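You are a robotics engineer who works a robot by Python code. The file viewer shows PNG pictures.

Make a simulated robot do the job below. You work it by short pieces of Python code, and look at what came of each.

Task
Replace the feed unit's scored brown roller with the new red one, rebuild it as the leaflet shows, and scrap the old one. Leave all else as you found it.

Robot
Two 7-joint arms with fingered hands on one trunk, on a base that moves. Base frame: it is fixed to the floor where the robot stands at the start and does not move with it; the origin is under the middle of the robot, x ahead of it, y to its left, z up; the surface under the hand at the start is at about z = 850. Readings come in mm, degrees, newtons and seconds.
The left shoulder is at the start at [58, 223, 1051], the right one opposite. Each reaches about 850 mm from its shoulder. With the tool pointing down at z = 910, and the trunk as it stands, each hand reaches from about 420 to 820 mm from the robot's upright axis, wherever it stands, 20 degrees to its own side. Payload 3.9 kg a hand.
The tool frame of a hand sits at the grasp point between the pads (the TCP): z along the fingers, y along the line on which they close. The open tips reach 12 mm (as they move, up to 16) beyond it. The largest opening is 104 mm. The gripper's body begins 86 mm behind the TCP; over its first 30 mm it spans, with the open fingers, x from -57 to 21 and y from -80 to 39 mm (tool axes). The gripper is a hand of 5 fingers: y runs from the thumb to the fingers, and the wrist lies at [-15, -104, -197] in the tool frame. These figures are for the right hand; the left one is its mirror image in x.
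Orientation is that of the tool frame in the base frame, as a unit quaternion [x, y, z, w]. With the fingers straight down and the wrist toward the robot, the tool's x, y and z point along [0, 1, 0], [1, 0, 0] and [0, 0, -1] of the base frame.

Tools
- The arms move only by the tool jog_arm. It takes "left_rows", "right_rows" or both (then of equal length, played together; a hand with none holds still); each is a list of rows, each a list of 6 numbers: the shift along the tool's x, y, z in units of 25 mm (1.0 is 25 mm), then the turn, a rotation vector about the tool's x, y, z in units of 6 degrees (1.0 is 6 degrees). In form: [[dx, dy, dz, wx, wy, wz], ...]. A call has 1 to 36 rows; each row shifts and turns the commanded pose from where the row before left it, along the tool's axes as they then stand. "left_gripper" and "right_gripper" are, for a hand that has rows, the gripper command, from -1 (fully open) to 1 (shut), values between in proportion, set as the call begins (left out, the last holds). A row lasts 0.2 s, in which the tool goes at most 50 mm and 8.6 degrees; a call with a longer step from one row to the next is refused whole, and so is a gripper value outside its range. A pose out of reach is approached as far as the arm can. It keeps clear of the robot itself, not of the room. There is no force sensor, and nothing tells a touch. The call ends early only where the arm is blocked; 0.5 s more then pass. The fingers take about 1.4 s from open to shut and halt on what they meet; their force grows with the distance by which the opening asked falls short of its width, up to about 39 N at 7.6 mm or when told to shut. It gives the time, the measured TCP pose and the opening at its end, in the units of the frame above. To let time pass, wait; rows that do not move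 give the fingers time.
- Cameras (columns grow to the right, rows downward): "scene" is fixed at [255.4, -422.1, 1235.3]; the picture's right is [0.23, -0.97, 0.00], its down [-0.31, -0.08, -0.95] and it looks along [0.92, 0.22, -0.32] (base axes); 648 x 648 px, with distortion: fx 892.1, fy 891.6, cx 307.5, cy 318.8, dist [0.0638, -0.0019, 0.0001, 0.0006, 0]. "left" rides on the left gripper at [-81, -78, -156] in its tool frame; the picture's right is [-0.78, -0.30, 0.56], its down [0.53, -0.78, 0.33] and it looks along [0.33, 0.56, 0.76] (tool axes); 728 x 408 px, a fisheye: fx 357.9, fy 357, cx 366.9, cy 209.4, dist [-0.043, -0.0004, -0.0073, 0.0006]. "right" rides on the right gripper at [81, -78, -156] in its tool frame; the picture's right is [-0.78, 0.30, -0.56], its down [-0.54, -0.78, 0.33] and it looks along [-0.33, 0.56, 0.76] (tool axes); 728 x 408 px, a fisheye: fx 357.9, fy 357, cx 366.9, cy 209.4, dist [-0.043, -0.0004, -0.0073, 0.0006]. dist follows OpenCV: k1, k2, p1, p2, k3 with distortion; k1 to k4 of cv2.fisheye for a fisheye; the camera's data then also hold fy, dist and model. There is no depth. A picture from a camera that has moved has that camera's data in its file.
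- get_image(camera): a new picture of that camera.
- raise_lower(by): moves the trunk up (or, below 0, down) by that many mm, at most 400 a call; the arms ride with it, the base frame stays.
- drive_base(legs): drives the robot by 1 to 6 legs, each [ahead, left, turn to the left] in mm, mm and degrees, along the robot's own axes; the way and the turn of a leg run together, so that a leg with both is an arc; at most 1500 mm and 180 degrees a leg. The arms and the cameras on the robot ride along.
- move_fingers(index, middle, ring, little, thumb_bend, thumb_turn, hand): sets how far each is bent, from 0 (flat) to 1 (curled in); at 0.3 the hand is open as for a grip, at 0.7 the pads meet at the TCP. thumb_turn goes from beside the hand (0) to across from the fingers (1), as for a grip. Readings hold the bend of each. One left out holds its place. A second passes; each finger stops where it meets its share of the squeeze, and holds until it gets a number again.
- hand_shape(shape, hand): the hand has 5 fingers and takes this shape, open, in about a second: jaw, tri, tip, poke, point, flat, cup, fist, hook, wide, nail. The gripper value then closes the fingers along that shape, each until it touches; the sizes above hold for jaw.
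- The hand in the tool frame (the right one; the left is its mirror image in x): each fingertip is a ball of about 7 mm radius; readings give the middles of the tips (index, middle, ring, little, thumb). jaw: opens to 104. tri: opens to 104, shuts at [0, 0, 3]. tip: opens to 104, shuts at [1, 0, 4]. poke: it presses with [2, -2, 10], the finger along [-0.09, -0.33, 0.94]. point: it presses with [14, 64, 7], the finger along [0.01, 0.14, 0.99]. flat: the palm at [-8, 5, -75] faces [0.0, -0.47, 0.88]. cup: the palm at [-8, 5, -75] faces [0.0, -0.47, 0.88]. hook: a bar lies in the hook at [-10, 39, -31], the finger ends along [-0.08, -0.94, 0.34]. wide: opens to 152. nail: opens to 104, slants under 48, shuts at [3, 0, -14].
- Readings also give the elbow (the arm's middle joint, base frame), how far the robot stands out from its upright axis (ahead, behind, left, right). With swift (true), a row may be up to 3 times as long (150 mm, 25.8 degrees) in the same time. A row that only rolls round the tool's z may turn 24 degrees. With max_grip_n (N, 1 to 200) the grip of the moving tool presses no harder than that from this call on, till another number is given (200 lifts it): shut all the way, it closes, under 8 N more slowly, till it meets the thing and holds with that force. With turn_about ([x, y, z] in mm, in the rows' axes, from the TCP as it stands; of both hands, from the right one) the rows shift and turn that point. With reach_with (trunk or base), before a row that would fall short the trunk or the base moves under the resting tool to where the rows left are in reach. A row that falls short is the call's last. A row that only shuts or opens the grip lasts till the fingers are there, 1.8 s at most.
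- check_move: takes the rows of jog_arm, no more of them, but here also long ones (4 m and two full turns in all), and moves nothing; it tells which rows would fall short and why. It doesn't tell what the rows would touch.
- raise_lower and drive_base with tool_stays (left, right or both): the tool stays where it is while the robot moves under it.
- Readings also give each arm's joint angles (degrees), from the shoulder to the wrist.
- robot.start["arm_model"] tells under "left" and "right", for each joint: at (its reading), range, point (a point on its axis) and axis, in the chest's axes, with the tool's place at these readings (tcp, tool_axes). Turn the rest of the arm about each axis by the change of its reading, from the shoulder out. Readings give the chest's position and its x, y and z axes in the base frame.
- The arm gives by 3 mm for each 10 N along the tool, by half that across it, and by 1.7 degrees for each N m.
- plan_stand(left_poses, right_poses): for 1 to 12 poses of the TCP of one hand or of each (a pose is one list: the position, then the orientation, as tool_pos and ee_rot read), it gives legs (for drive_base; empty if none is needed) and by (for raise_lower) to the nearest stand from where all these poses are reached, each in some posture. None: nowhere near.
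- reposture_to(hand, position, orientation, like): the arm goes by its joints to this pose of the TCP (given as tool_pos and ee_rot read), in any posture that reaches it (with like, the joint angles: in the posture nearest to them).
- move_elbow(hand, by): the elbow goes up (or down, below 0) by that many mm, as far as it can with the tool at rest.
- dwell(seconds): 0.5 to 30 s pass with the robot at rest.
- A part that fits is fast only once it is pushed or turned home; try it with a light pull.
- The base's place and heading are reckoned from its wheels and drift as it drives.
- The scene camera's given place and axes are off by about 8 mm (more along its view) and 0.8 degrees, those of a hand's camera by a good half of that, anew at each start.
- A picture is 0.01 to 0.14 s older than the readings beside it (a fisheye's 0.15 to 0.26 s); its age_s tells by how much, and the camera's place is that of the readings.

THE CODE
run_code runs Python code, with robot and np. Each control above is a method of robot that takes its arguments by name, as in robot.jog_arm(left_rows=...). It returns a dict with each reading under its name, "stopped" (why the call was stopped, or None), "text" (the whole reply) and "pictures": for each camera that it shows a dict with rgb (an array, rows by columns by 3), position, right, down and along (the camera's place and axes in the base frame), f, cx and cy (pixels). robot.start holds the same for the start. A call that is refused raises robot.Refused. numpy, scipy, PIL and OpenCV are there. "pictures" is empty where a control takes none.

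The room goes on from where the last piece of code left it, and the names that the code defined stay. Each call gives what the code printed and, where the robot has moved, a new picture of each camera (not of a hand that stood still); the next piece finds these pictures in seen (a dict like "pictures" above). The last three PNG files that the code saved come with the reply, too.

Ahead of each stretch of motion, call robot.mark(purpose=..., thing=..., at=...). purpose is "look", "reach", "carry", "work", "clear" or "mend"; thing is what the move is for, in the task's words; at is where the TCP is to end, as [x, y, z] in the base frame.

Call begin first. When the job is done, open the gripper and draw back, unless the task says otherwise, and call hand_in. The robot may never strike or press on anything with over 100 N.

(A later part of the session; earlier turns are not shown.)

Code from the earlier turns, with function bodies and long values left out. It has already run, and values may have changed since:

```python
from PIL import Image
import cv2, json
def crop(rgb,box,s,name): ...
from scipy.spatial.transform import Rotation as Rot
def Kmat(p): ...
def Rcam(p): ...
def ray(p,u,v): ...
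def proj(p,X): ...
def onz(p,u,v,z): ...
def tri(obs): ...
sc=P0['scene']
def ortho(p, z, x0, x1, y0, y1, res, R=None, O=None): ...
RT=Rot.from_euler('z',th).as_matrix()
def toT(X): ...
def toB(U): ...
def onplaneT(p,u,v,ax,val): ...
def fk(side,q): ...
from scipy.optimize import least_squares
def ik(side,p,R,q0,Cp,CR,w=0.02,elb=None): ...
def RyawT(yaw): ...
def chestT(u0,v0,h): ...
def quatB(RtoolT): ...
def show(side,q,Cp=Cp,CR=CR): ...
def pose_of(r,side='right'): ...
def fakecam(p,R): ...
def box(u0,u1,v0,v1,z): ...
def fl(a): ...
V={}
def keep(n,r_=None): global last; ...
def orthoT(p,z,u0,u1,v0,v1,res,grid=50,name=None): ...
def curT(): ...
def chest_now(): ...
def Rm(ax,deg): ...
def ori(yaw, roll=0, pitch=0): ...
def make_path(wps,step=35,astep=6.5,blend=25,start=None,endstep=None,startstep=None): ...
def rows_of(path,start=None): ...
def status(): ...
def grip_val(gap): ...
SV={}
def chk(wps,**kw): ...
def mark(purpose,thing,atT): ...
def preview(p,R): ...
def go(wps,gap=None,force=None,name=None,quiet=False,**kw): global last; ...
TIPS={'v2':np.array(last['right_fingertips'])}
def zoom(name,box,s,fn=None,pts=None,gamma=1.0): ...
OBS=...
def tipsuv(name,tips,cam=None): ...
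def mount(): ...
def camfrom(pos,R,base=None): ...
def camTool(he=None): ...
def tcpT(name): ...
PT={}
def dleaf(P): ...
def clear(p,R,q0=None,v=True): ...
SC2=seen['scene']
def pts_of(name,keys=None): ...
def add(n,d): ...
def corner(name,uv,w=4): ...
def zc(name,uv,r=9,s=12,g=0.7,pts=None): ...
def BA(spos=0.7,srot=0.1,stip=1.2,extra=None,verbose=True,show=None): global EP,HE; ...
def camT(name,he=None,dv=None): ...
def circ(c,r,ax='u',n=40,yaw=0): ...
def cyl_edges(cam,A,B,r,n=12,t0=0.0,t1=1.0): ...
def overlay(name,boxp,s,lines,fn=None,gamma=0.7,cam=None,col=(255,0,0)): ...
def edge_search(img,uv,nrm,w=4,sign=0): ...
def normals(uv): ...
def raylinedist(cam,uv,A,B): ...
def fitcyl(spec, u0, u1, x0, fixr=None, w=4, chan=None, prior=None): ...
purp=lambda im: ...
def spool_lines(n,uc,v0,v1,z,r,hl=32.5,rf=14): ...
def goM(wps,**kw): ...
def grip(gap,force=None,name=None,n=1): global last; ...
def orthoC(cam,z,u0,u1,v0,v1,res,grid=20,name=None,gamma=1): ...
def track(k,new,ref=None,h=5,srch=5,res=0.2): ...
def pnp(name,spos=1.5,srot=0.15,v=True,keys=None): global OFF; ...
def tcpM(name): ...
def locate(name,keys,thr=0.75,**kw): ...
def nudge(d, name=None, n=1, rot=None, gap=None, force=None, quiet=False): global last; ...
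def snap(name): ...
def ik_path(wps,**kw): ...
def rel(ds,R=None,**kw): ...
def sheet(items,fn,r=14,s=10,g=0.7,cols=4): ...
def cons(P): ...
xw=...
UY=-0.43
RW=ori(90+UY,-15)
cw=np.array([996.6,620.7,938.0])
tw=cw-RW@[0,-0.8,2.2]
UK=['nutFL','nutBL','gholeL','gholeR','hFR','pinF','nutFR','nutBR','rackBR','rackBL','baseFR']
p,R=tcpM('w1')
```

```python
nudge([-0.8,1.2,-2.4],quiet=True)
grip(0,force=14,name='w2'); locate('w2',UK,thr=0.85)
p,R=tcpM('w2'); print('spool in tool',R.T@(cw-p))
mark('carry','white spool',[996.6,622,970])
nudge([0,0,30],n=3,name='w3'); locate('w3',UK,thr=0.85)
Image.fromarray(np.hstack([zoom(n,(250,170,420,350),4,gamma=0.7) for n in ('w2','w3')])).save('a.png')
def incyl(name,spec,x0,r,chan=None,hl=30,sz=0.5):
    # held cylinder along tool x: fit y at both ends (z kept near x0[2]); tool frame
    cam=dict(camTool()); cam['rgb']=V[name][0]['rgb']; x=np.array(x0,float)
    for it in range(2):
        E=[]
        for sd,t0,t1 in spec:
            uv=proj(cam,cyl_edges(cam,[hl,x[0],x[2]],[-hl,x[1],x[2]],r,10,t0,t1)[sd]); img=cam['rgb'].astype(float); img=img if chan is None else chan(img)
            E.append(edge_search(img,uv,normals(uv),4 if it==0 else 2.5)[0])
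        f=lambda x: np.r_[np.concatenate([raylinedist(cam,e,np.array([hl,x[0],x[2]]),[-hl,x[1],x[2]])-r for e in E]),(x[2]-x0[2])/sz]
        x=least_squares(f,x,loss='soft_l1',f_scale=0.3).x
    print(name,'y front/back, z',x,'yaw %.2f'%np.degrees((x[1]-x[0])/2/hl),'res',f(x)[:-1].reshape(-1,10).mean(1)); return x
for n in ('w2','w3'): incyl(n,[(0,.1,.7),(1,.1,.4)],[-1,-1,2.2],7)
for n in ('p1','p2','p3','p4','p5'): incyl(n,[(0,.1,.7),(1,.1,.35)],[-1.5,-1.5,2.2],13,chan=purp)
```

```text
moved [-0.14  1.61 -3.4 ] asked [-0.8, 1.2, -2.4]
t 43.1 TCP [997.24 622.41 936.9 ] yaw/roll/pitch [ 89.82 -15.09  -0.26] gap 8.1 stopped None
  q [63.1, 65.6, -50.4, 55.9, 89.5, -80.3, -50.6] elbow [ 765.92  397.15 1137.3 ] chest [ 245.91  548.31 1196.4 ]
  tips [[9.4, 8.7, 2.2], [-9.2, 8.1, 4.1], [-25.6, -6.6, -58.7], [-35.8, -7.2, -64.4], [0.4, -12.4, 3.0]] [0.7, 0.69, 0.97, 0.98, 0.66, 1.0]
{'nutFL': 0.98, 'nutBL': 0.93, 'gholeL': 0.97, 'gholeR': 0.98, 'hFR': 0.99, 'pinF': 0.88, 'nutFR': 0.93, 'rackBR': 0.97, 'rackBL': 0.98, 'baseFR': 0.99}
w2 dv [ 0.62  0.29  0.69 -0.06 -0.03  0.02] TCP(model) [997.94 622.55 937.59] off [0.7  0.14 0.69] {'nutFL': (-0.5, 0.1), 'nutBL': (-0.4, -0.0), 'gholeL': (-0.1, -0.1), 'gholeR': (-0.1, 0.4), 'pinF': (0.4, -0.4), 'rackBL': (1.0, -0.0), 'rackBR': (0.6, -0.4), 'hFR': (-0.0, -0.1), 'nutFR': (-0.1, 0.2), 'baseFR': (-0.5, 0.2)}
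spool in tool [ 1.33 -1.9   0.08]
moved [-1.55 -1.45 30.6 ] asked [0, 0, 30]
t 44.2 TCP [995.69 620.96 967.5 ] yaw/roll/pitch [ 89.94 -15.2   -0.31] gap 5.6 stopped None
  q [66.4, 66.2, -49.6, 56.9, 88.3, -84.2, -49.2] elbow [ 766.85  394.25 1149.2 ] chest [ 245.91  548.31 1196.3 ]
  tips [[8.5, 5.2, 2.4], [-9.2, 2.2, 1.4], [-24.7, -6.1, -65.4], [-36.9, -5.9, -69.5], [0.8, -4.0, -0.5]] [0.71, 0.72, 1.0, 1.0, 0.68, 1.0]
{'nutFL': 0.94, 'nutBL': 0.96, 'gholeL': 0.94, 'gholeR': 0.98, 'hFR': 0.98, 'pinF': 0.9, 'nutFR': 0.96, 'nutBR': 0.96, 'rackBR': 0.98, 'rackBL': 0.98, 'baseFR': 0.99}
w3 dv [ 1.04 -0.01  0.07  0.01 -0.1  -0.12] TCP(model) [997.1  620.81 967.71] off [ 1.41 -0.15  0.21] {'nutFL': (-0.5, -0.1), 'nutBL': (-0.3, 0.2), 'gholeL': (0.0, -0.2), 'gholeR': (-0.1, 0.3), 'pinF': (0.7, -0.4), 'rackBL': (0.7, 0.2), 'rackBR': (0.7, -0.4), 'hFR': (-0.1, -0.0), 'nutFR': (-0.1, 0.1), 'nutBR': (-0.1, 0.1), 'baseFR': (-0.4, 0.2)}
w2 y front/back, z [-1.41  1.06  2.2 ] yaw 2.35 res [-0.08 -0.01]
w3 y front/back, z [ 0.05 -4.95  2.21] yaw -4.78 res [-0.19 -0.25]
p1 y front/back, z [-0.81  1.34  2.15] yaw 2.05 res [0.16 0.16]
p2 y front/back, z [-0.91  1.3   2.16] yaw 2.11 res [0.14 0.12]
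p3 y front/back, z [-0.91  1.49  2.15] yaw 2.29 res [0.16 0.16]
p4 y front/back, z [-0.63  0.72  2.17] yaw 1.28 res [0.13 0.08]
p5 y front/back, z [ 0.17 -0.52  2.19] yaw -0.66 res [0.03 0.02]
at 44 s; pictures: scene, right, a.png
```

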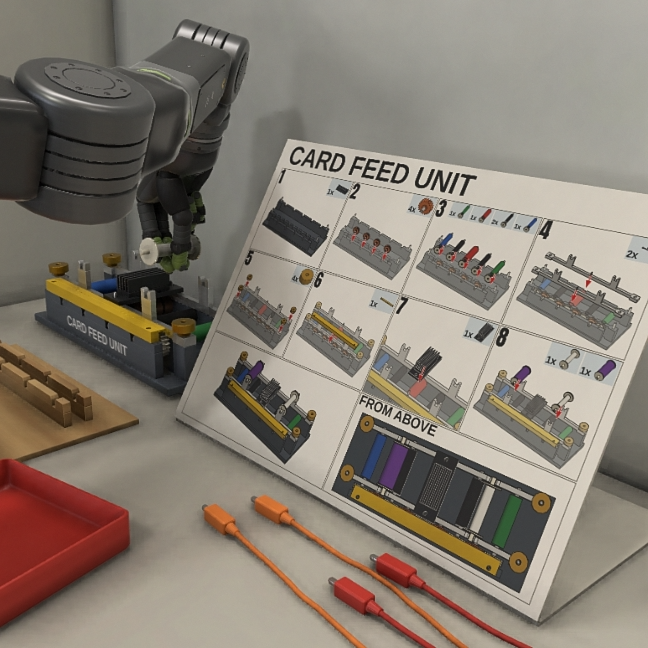

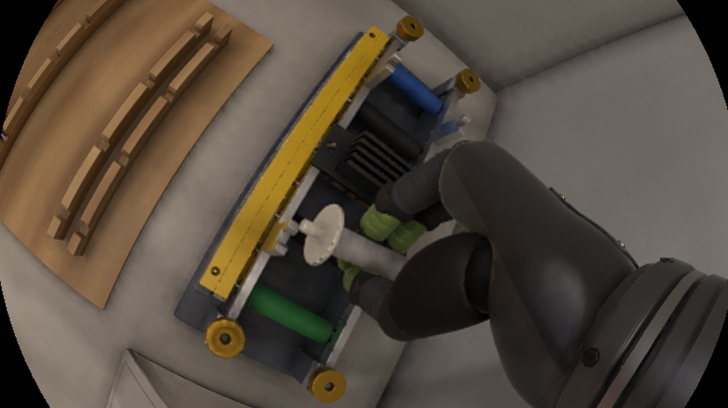

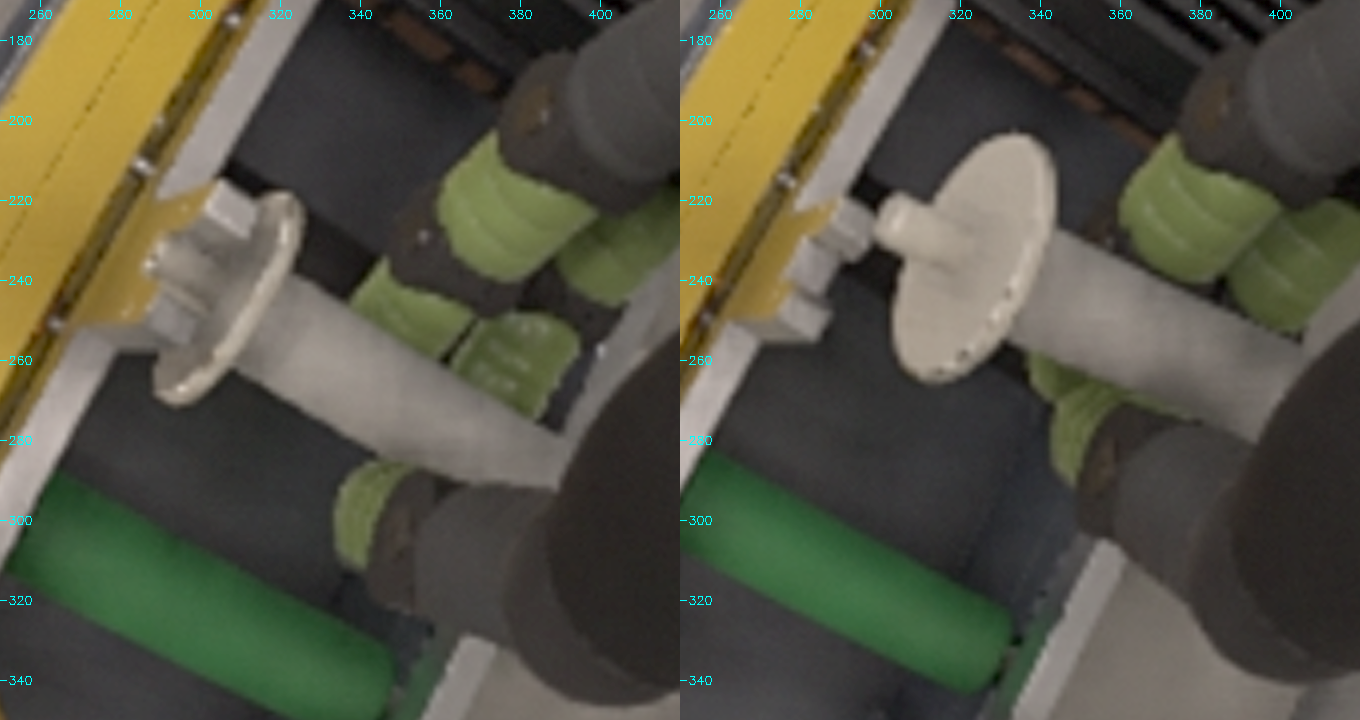

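```python
SV['w3']=seen['scene']
zoom(SC2,(30,235,150,335),8,'a.png',gamma=0.8); zoom(SC2,(110,290,230,430),8,'b.png',gamma=0.8)
zoom(SV['w3'],(120,205,220,305),9,'c.png',gamma=0.7);
```

```text
at 44 s; pictures: a.png, b.png, c.png
```

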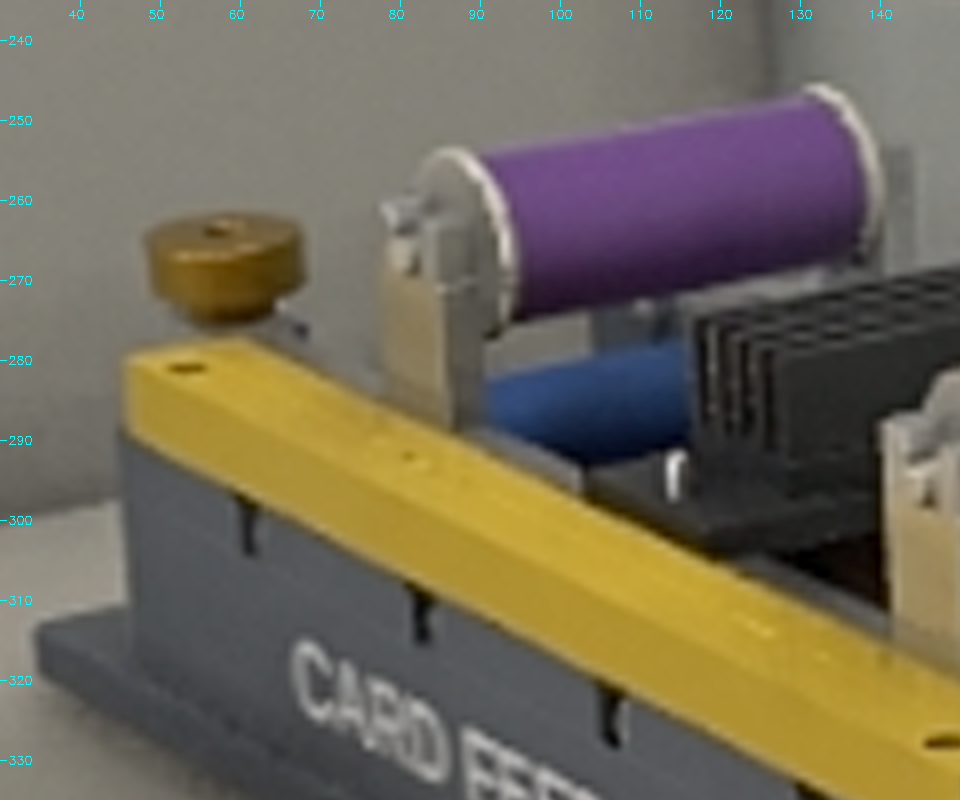

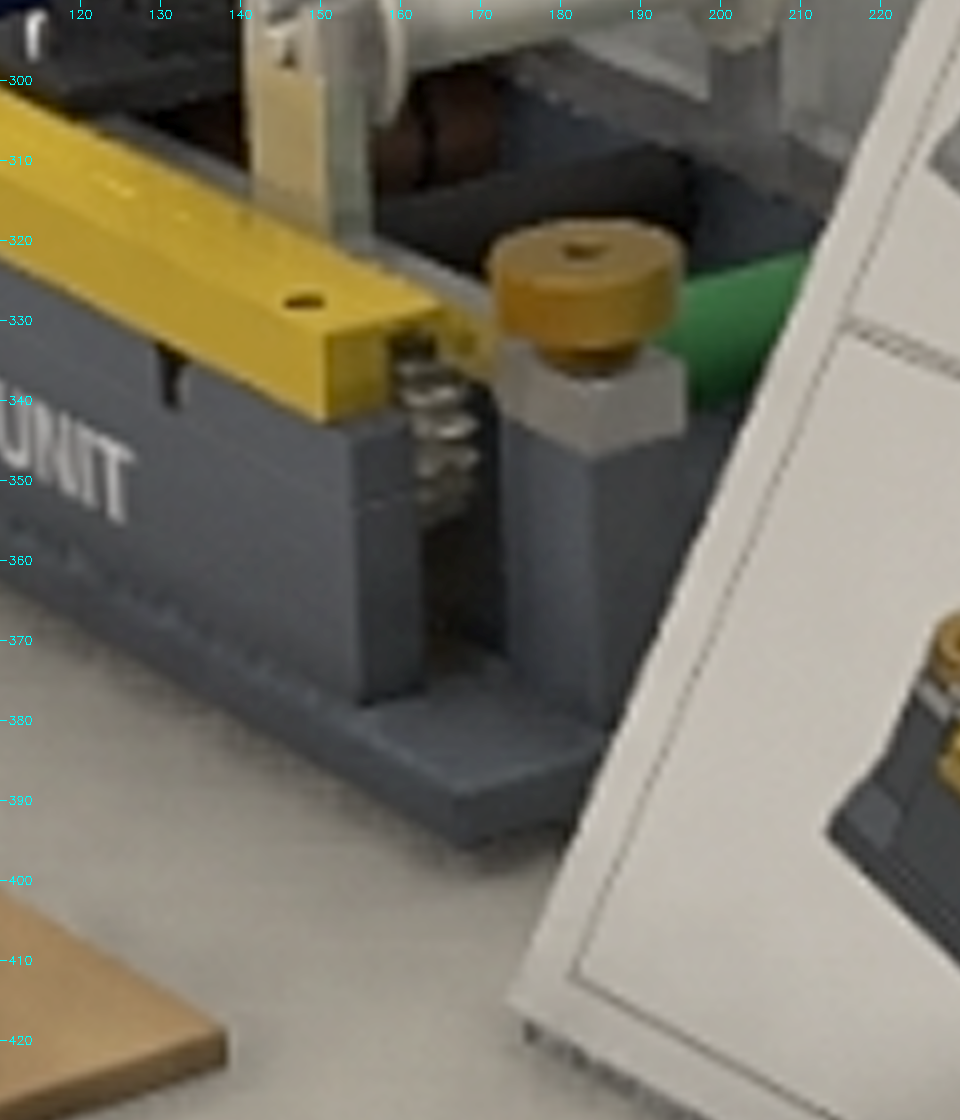

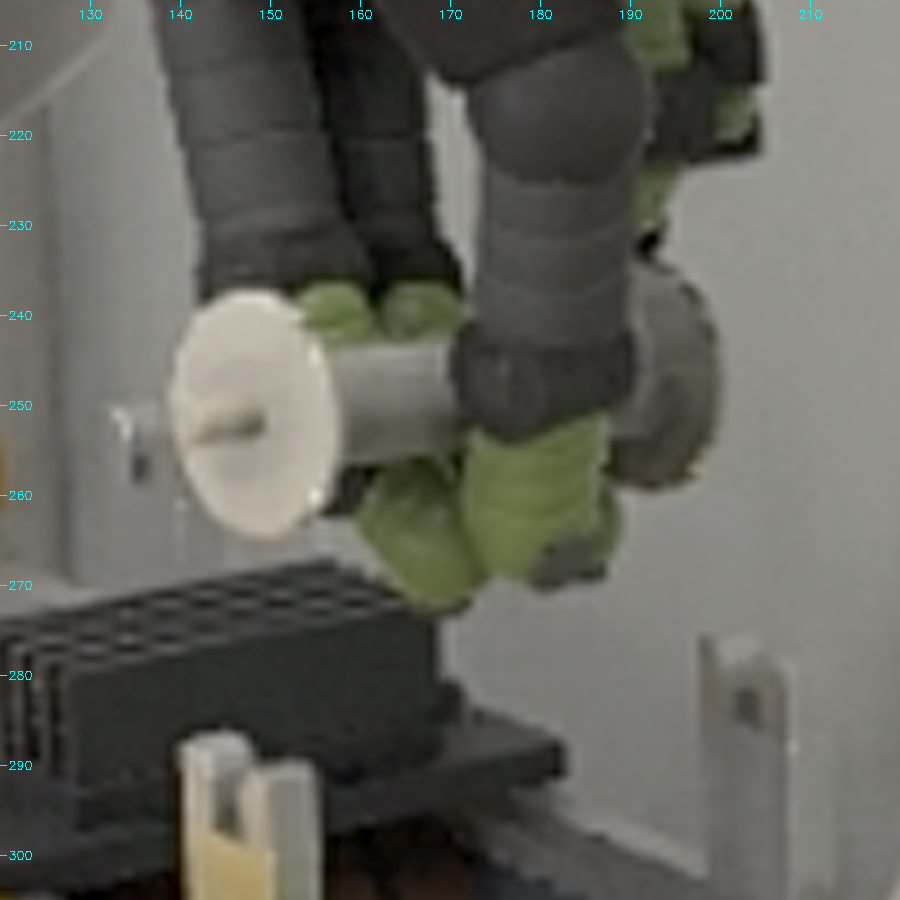

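```python
SOBS={'nutFL':(57.7,264.0),'nutFR':(182.6,321.3),'gholeL':(53.3,281.0),'gholeR':(148.1,327.7),'baseFL':(33.8,314.2),'baseFR':(168.5,389),'rackBR':(138.4,419),'pinF':(114.7,291.5),'gFR':(150.6,331.7),'gFL':(45.8,279.4)}
def scam(d=None,rgb=None):
    d=SD if d is None else d
    c=camfrom(toT(sc['position'])+d[:3],Rot.from_rotvec(np.radians(d[3:])).as_matrix()@Rot.from_matrix(RT.T@Rcam(sc)).as_matrix(),sc)
    if rgb is not None: c['rgb']=rgb
    return c
def calib_scene():
    global SD
    X=np.array([PT[k] for k in SOBS]); uv=np.array(list(SOBS.values()))
    s=least_squares(lambda d: np.r_[(proj(scam(d),X)-uv).ravel()/0.4,d[:3]/8,d[3:]/0.8],np.zeros(6),loss='soft_l1',f_scale=2); SD=s.x
    print(SD,{k:tuple(float(t) for t in e.round(1)) for k,e in zip(SOBS,proj(scam(),X)-uv)})
calib_scene()
cs=scam(); c=camT('w3'); p,R=tcpM('w3')
F,e=tri([(cs,147.8,251),(c,323,234.2)]); print(F,e,'tool',R.T@(F-p))
A,e=tri([(cs,141,252.3),(c,302,225.3)]); print(A,e,'tool',R.T@(A-p))
# back flange: on the scene ray, 63 mm from the front flange
d=ray(cs,191.5,246.7); o=cs['position']; b=d@(o-F); cc=(o-F)@(o-F)-64**2; t=-b+np.array([-1,1])*np.sqrt(b*b-cc)
for tt in t: B=o+tt*d; print(B,'tool',R.T@(B-p))
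print(proj(cs,np.array(TIPS['w3'])@R.T+p))
x=incyl('w3',[(0,.25,.75),(1,.2,.6)],[-0,-0,-12],7,sz=0.3)
```

```text
[18.44 -2.29 -0.83 -0.41 -0.2   0.38] {'nutFL': (-0.1, -0.2), 'nutFR': (0.8, -0.2), 'gholeL': (-0.2, -0.0), 'gholeR': (0.4, -0.2), 'baseFL': (0.6, -0.2), 'baseFR': (-0.8, 1.3), 'rackBR': (0.6, -0.8), 'pinF': (-0.4, 0.3), 'gFR': (-0.7, 0.2), 'gFL': (-0.2, 0.1)}
[963.27 623.93 985.31] [array([ 0.4, -0.1]), array([-0.6, -0.9])] tool [ 33.7   -1.77 -18.01]
[953.   621.86 985.88] [array([-0.,  0.]), array([0., 0.])] tool [ 43.97  -3.97 -18.09]
[979.5  563.65 999.41] tool [ 17.18 -63.56 -15.72]
[1026.1   633.64  977.93] tool [-29.04   9.85 -13.04]
[[168.25 265.56]
 [182.83 261.76]
 [187.02 200.26]
 [195.3  195.24]
 [177.88 261.35]]
w3 y front/back, z [ -0.99   2.08 -12.01] yaw 2.93 res [0.13 0.12]
at 44 s; pictures: none, as the robot has not moved
```

```python
def spool_pts(x,r=7):
    c0=np.array(x[:3]); d=Rot.from_euler('zy',x[3:5],degrees=True).apply([1,0,0]); Rr_=Rot.from_euler('zy',x[3:5],degrees=True).as_matrix()
    fl_=lambda s: circ(np.zeros(3),15)@Rr_.T+c0+s*d
    return c0,d,fl_
def fit_spool(name,x0,r=7,scene=None,spec=((0,.25,.75),(1,.2,.6)),prior=None):
    cam=dict(camTool()); img=V[name][0]['rgb'].astype(float); x=np.array(x0,float); p,R=tcpM(name)
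    for it in range(3):
        c0,d,fl_=spool_pts(x); E=[]
        for sd,t0,t1 in spec:
            uv=proj(cam,cyl_edges(cam,c0+30*d,c0-30*d,r,10,t0,t1)[sd]); E.append(edge_search(img,uv,normals(uv),3)[0])
        uv=proj(cam,fl_(33))[:-1]; keep_=[i for i in range(40) if (fl_(33)[i]-c0-33*d)@(cam['position']-c0)<0]   # far half of the outer face
        e2=edge_search(img,uv,normals(uv),3)[0][keep_]
        def f(x):
            c0,d,fl_=spool_pts(x); r_=[raylinedist(cam,e,c0+30*d,c0-30*d)-r for e in E]
            uv=proj(cam,fl_(33))[:-1]; n=normals(uv); r_.append(((uv[keep_]-e2)*n[keep_]).sum(1)*0.4)
            if scene:
                for s,q,w in scene: r_.append((proj(scam(),R@(c0+s*d)+p)[0]-q)*w)
            if prior: r_.append(prior(x))
            return np.concatenate(r_)
        x=least_squares(f,x,loss='soft_l1',f_scale=0.3).x
    print(name,x,'rms',np.sqrt((f(x)**2).mean()).round(2),f(x)[-6:]); return x
def draw_spool(name,x,r,fn=None,boxp=(270,180,430,320),s=5):
    cam=dict(camTool()); c0,d,fl_=spool_pts(x)
    return overlay(name,boxp,s,cyl_edges(cam,c0+31*d,c0-31*d,r)+[fl_(33),fl_(31),fl_(-31),(c0+43*d)[None]],fn,cam=cam)
xs=fit_spool('w3',[1,1,-16,-6,3],scene=[(33,(147.8,251),1.0),(-31,(191.3,246.6),0.7),(43,(141,252.3),0.5)])
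draw_spool('w3',xs,7,'a.png'); c0,d,_=spool_pts(xs); print(c0,d)
```

```text
w3 [  2.07   3.83 -15.37 -10.41   4.55] rms 0.28 [ 0.03  0.08 -0.08  0.18 -0.17 -0.26]
[  2.07   3.83 -15.37] [ 0.98 -0.18 -0.08]
at 44 s; pictures: a.png
```

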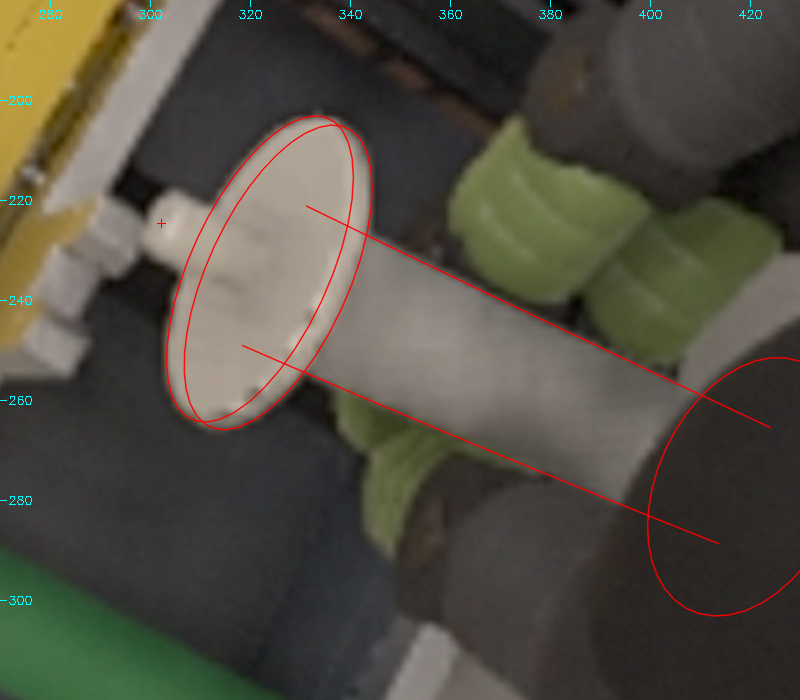

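```python
def align(d):
    d=np.array(d)/np.linalg.norm(d); a=np.cross(d,[1,0,0]); return Rot.from_rotvec(a/np.linalg.norm(a)*np.arcsin(np.linalg.norm(a))).as_matrix()
c0,d,_=spool_pts(xs)
Rk=ori(90.6,-10)@align(d); tk=np.array([672,683.5,912])-Rk@c0; print(tk)
w=[([950,628,985],None),([730,675,960],Rk),(tk,Rk)]
ik_path(w)
mark('carry','white spool',[672,684,868])
go(w,step=35,blend=50,name='w4')
xs4=fit_spool('w4',xs,prior=lambda x:[(x[2]-xs[2])*1.0,(x[4]-xs[4])*0.5]); draw_spool('w4',xs4,7,'a.png')
orthoC(camT('w4'),881,615,730,600,790,0.18,grid=10,gamma=0.7,name='b.png'); print(camT('w4')['position'])
p,R=tcpM('w4'); c0,d,_=spool_pts(xs4); print('spool',p+R@c0,R@d)
```

```text
[674.58 676.7  897.78]
leaflet 67 wall 64 ikerr 0.0 end q [ 44.  78. -60. 136.  52. -65.  34.] elbow [ 746.  320. 1139.]
t 47.4 TCP [673.86 676.28 900.7 ] yaw/roll/pitch [ 80.89 -10.    -4.18] gap 0.9 stopped None
  q [43.7, 78.5, -59.0, 136.0, 52.8, -64.3, 33.1] elbow [ 742.19  320.36 1144.5 ] chest [ 243.27  547.56 1199.3 ]
  tips [[8.6, 3.3, 3.3], [-8.3, 2.1, 1.9], [-24.5, -3.9, -66.3], [-36.7, -5.4, -71.3], [1.6, -2.9, 1.0]] [0.71, 0.72, 1.0, 1.0, 0.72, 1.0]
w4 [  1.78   3.38 -15.27 -13.74   4.71] rms 0.45 [-0.29 -0.48  0.08  0.12  0.1   0.08]
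[ 572.42  638.98 1056.54]
spool [671.6  682.49 914.98] [-1.   -0.07  0.02]
at 47 s; pictures: scene, right, a.png, b.png
```

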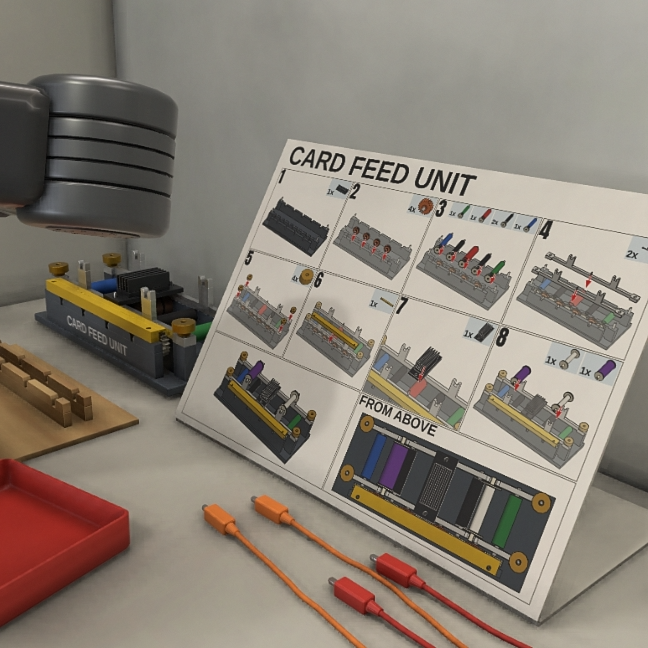

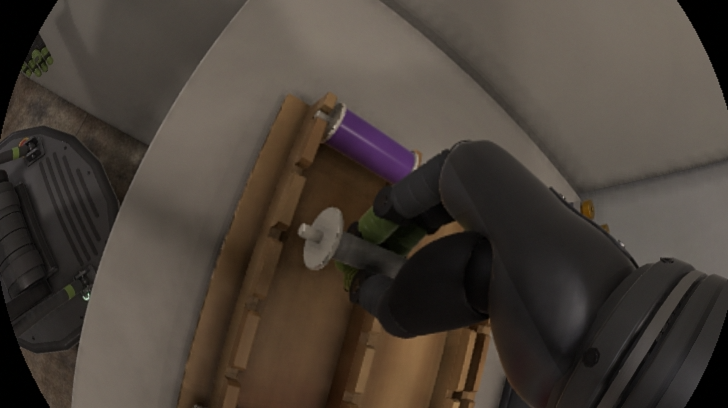

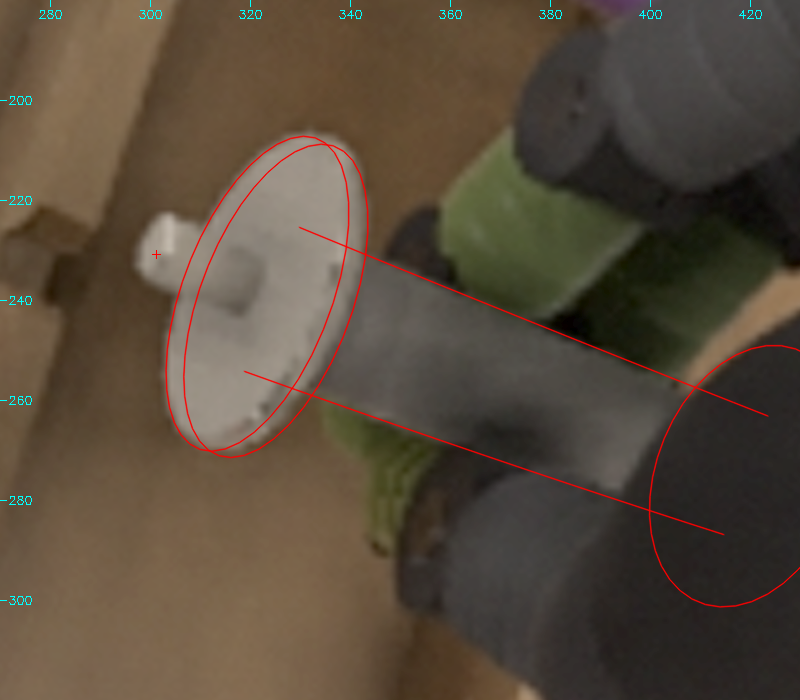

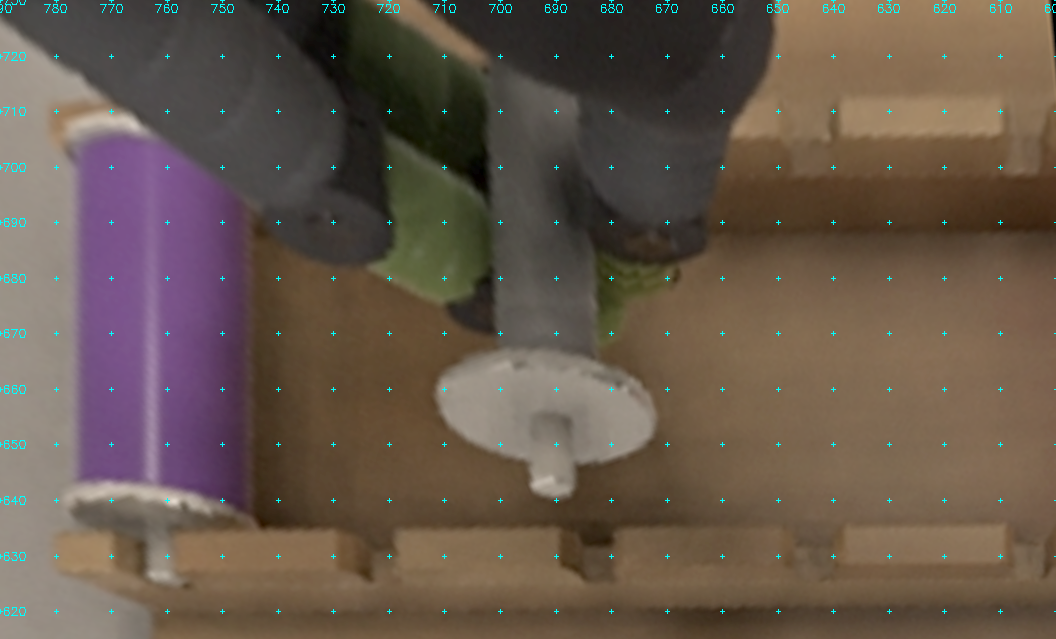

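```python
p,R=curT(); Rk=Rm('z',-3.2)@Rm('y',-0.8)@R
rel([[-0.6,1.2,-14],[-0.6,1.2,-31.5]],Rk,step=11,blend=5,name='w5')
zoom('w5',(250,170,430,330),5,'a.png',gamma=0.7)
orthoC(camT('w5'),881,615,730,600,790,0.18,grid=10,gamma=0.7,name='b.png'); print(camT('w5')['position'])
```

```text
t 48.8 TCP [674.51 679.9  868.3 ] yaw/roll/pitch [ 77.63 -10.37  -4.42] gap 0.9 stopped None
  q [41.9, 75.7, -63.8, 134.0, 43.8, -63.4, 39.2] elbow [ 742.96  327.11 1131.3 ] chest [ 243.02  547.39 1199.7 ]
  tips [[8.8, 2.4, 2.5], [-8.3, 2.1, 1.9], [-24.5, -3.9, -66.3], [-36.7, -5.4, -71.3], [1.6, -2.9, 1.0]] [0.71, 0.72, 1.0, 1.0, 0.69, 1.0]
[ 568.93  648.78 1022.75]
at 49 s; pictures: scene, right, a.png, b.png
```

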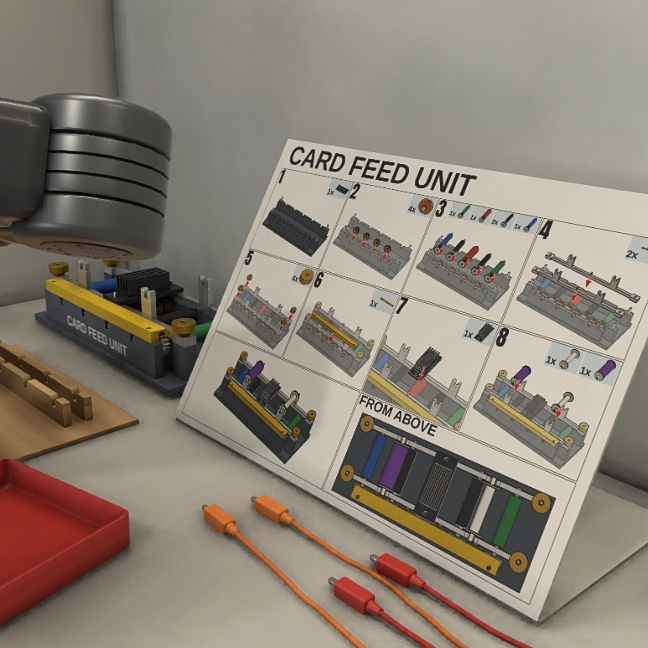

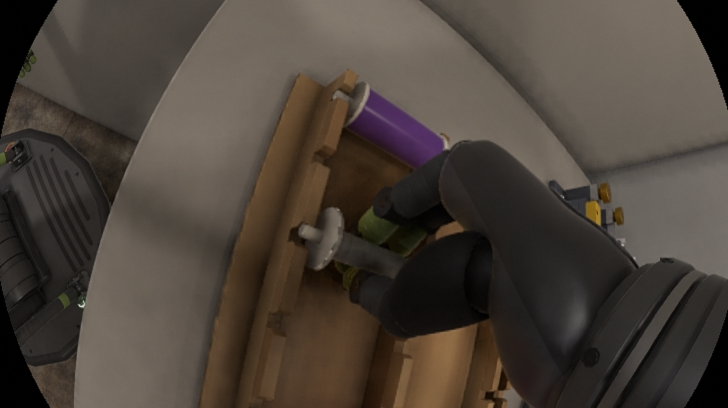

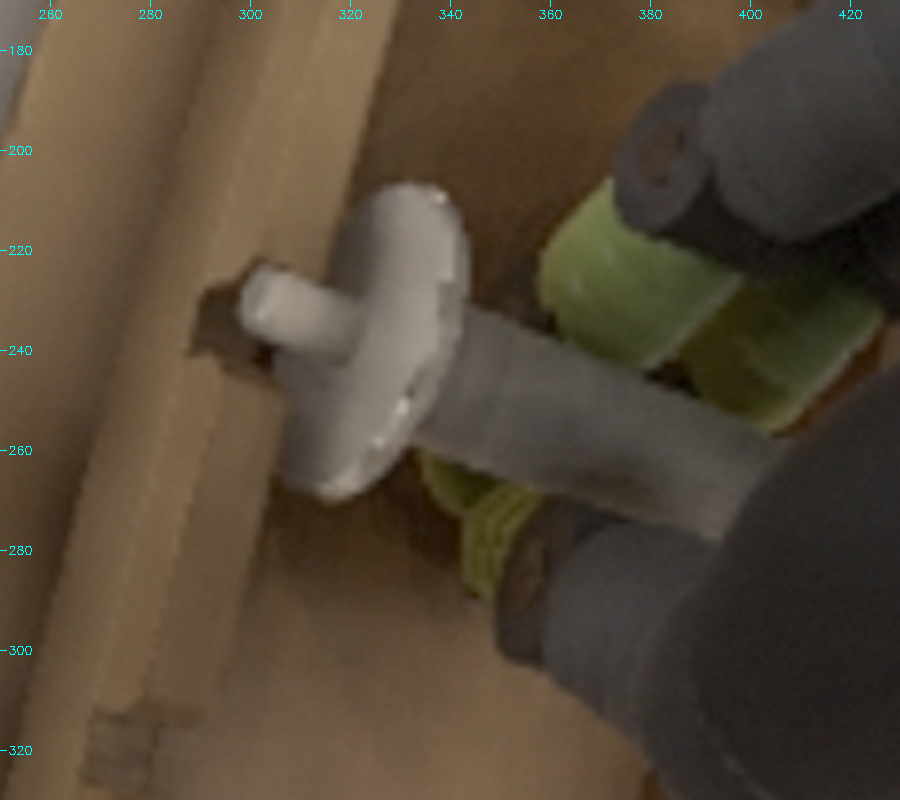

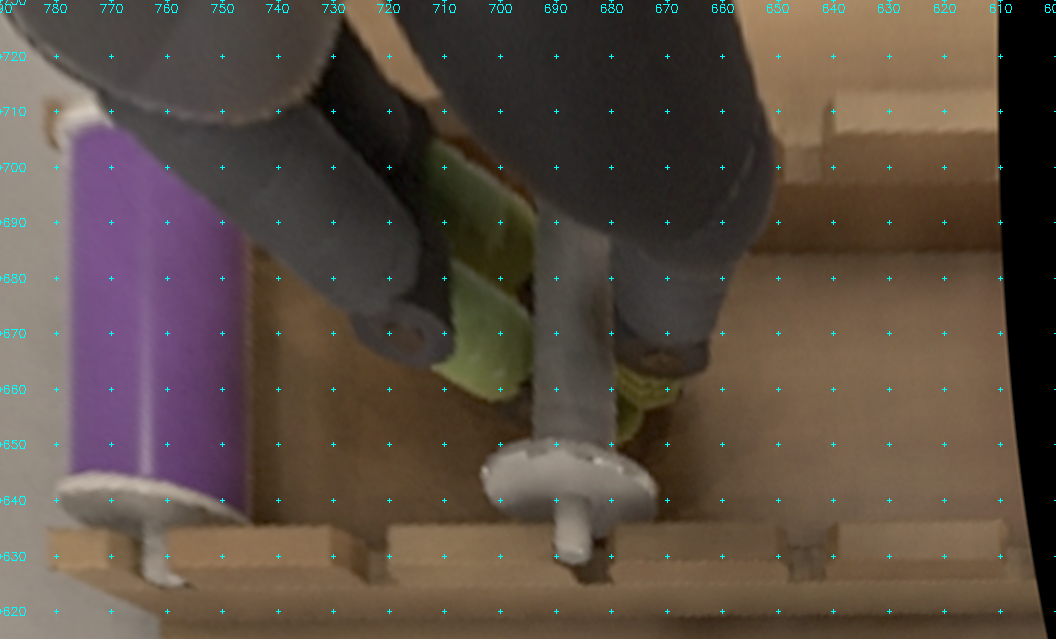

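```python
mark('clear','white spool',[674,679,920])
nudge([0,-1.3,0],quiet=True)
grip(40,name='w6')
zoom('w6',(250,170,430,330),5,'a.png',gamma=0.7)
def boxl(u0,u1,v0,v1,z0,z1):
    c=lambda u,v,z: U2T([u,v,z])
    top=np.array([c(u0,v0,z1),c(u1,v0,z1),c(u1,v1,z1),c(u0,v1,z1),c(u0,v0,z1)]); bot=top-[0,0,z1-z0]
    dens=lambda P: np.vstack([np.linspace(P[i],P[i+1],8) for i in range(len(P)-1)])
    return [dens(top),dens(bot)]+[np.array([top[i],bot[i]]) for i in range(4)]
UO=np.array([997.2,696.8,0]); UR=Rm('z',UY)
def U2T(p): return np.array(p,float)@UR.T+UO
def T2U(p): return (np.array(p,float)-UO)@UR
Lh=boxl(-28,28,-12.5,12.5,912,931)+boxl(-45,45,-16,16,907,912)
a=overlay('v3',(280,265,400,345),6,Lh,gamma=0.55); b=overlay('v4',(185,325,345,408),6,Lh,gamma=0.55)[:480,:960]; c=overlay(SV['w3'],(90,250,210,330),6,Lh,cam=scam(),gamma=0.55); d=overlay('w3',(300,105,460,185),6,Lh,gamma=0.55)
Image.fromarray(np.vstack([np.hstack([a,b]),np.hstack([c,d])])).save('b.png')
```

```text
moved [-0.08 -0.06  0.  ] asked [0, -1.3, 0]
t 51.2 TCP [672.83 678.11 872.8 ] yaw/roll/pitch [77.91 -9.65 -4.41] gap 40.7 stopped None
  q [42.0, 76.0, -63.5, 134.5, 44.3, -63.1, 39.1] elbow [ 745.1  328.6 1132.2] chest [ 241.38  546.25 1199.7 ]
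  tips [[6.9, 28.7, 3.6], [-8.2, 26.5, 3.3], [-24.7, -7.2, -56.2], [-36.8, -7.8, -62.4], [0.1, -27.4, 2.7]] [0.55, 0.54, 0.95, 0.96, 0.55, 1.0]
at 51 s; pictures: scene, right, a.png, b.png
```

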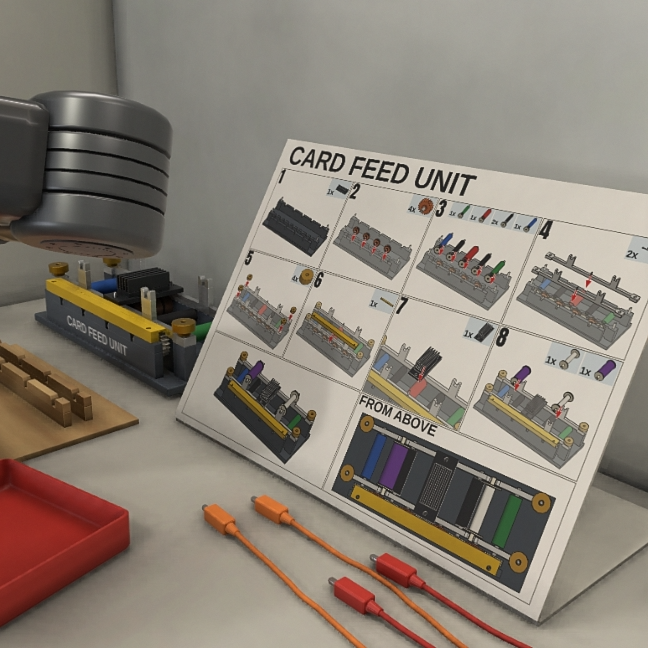

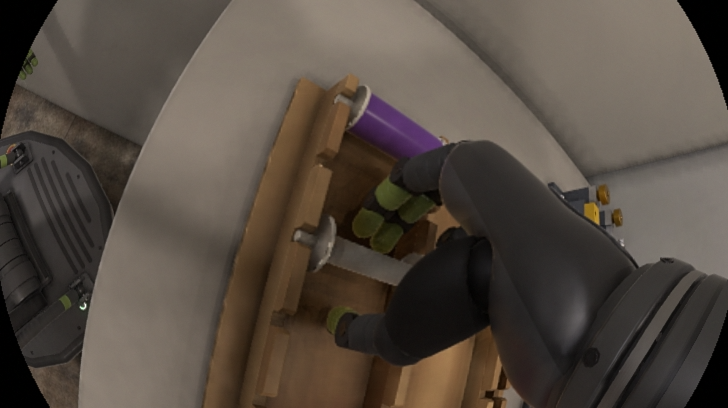

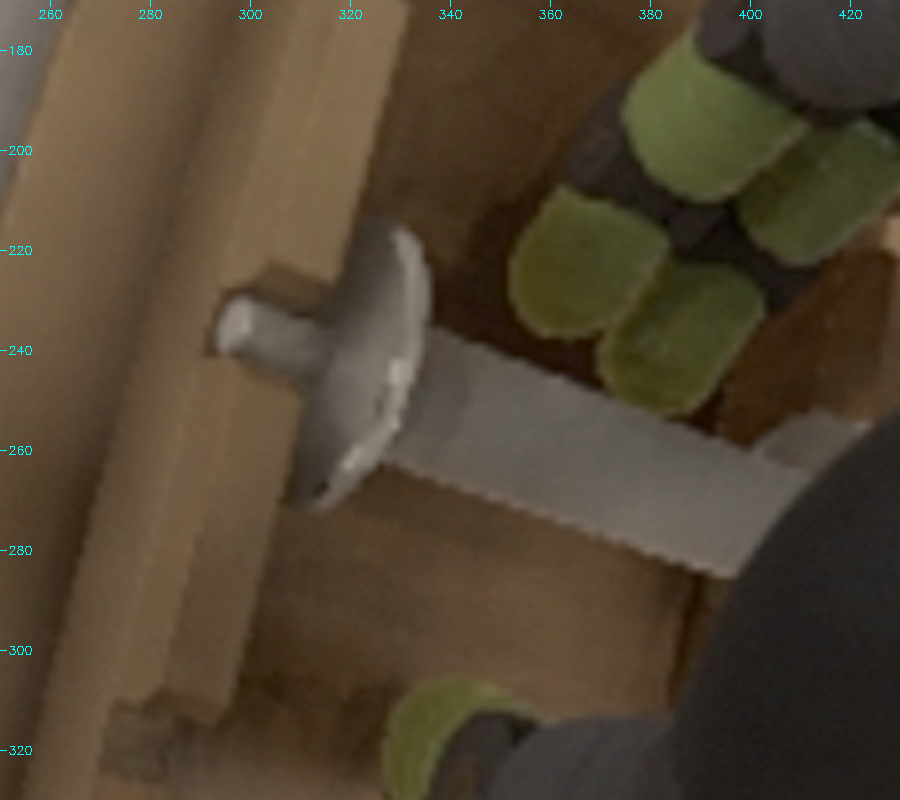

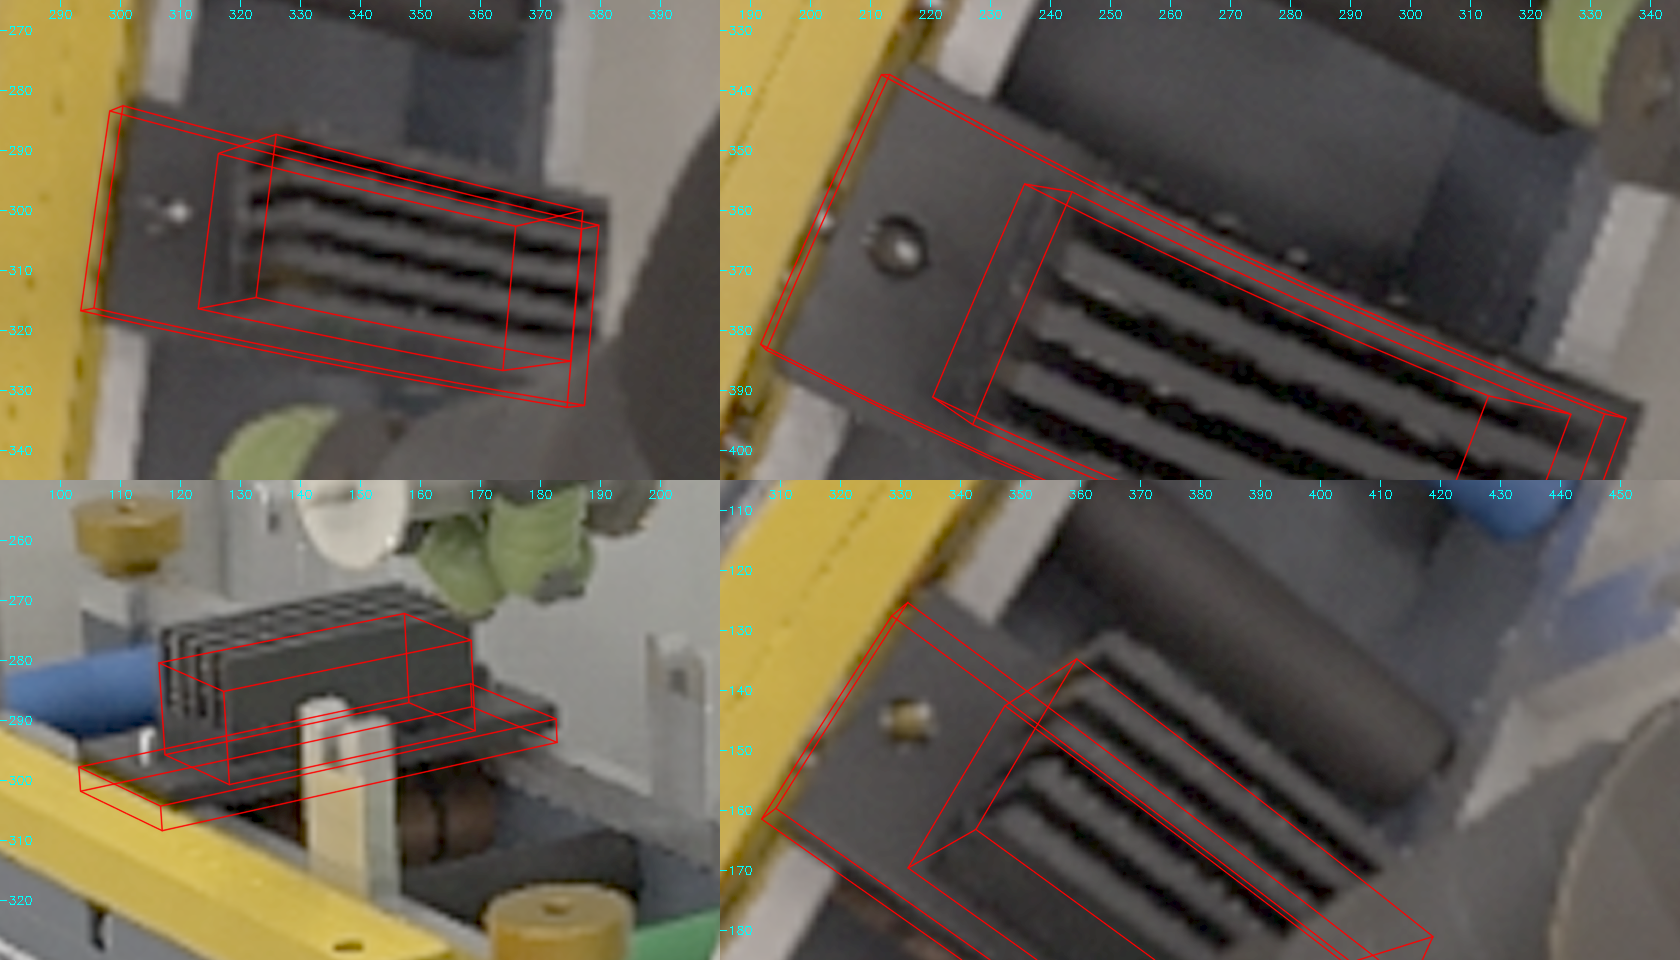

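```python
p,R=curT(); RB=ori(90+UY)
w=[(p+[0,3,55],None),([800,690,975],ori(86,-4)),([985,697,975],RB),([997,697,958],RB)]
ik_path(w)
mark('reach','black head',[997,697,931])
go(w[:2],step=45,blend=40,endstep=40,quiet=True,name='h00') if False else None
go(w,step=45,blend=40,name='h0')
UK=['nutFL','nutBL','gholeL','gholeR','hFR','pinF','nutFR','nutBR','rackBR','rackBL','baseFR','gBL']
locate('h0',UK,thr=0.85)
Lh=boxl(-28,28,-12.7,12.7,916.5,936.5)+boxl(-45,45,-16,16,911.5,916.5)
overlay('h0',(220,180,440,380),4,Lh,'a.png',gamma=0.55);
```

```text
leaflet 58 wall 51 ikerr 0.0 end q [ 65.  61. -49.  51.  98. -72. -54.] elbow [ 765.  416. 1134.]
t 53.8 TCP [1000.26  696.57  951.2 ] yaw/roll/pitch [89.01 -1.05 -0.08] gap 40.5 stopped None
  q [64.0, 61.5, -49.0, 52.2, 97.6, -71.8, -52.7] elbow [ 769.07  416.41 1131.  ] chest [ 245.58  547.22 1198.7 ]
  tips [[9.1, 27.5, 2.8], [-8.2, 26.5, 3.3], [-25.1, -7.7, -54.5], [-36.7, -7.7, -62.5], [-0.3, -27.9, 1.9]] [0.54, 0.54, 0.95, 0.96, 0.54, 1.0]
{'nutFL': 0, 'nutBL': 0, 'gholeL': 0, 'hFR': 0.98, 'pinF': 0.83, 'rackBL': 0, 'gBL': 0}
h0 dv [-2.83  0.04 -0.38 -0.    0.07  0.02] TCP(model) [997.19 696.63 950.71] off [-3.06  0.06 -0.49] {'hFR': (-0.1, -0.0)}
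at 54 s; pictures: scene, right, a.png
```

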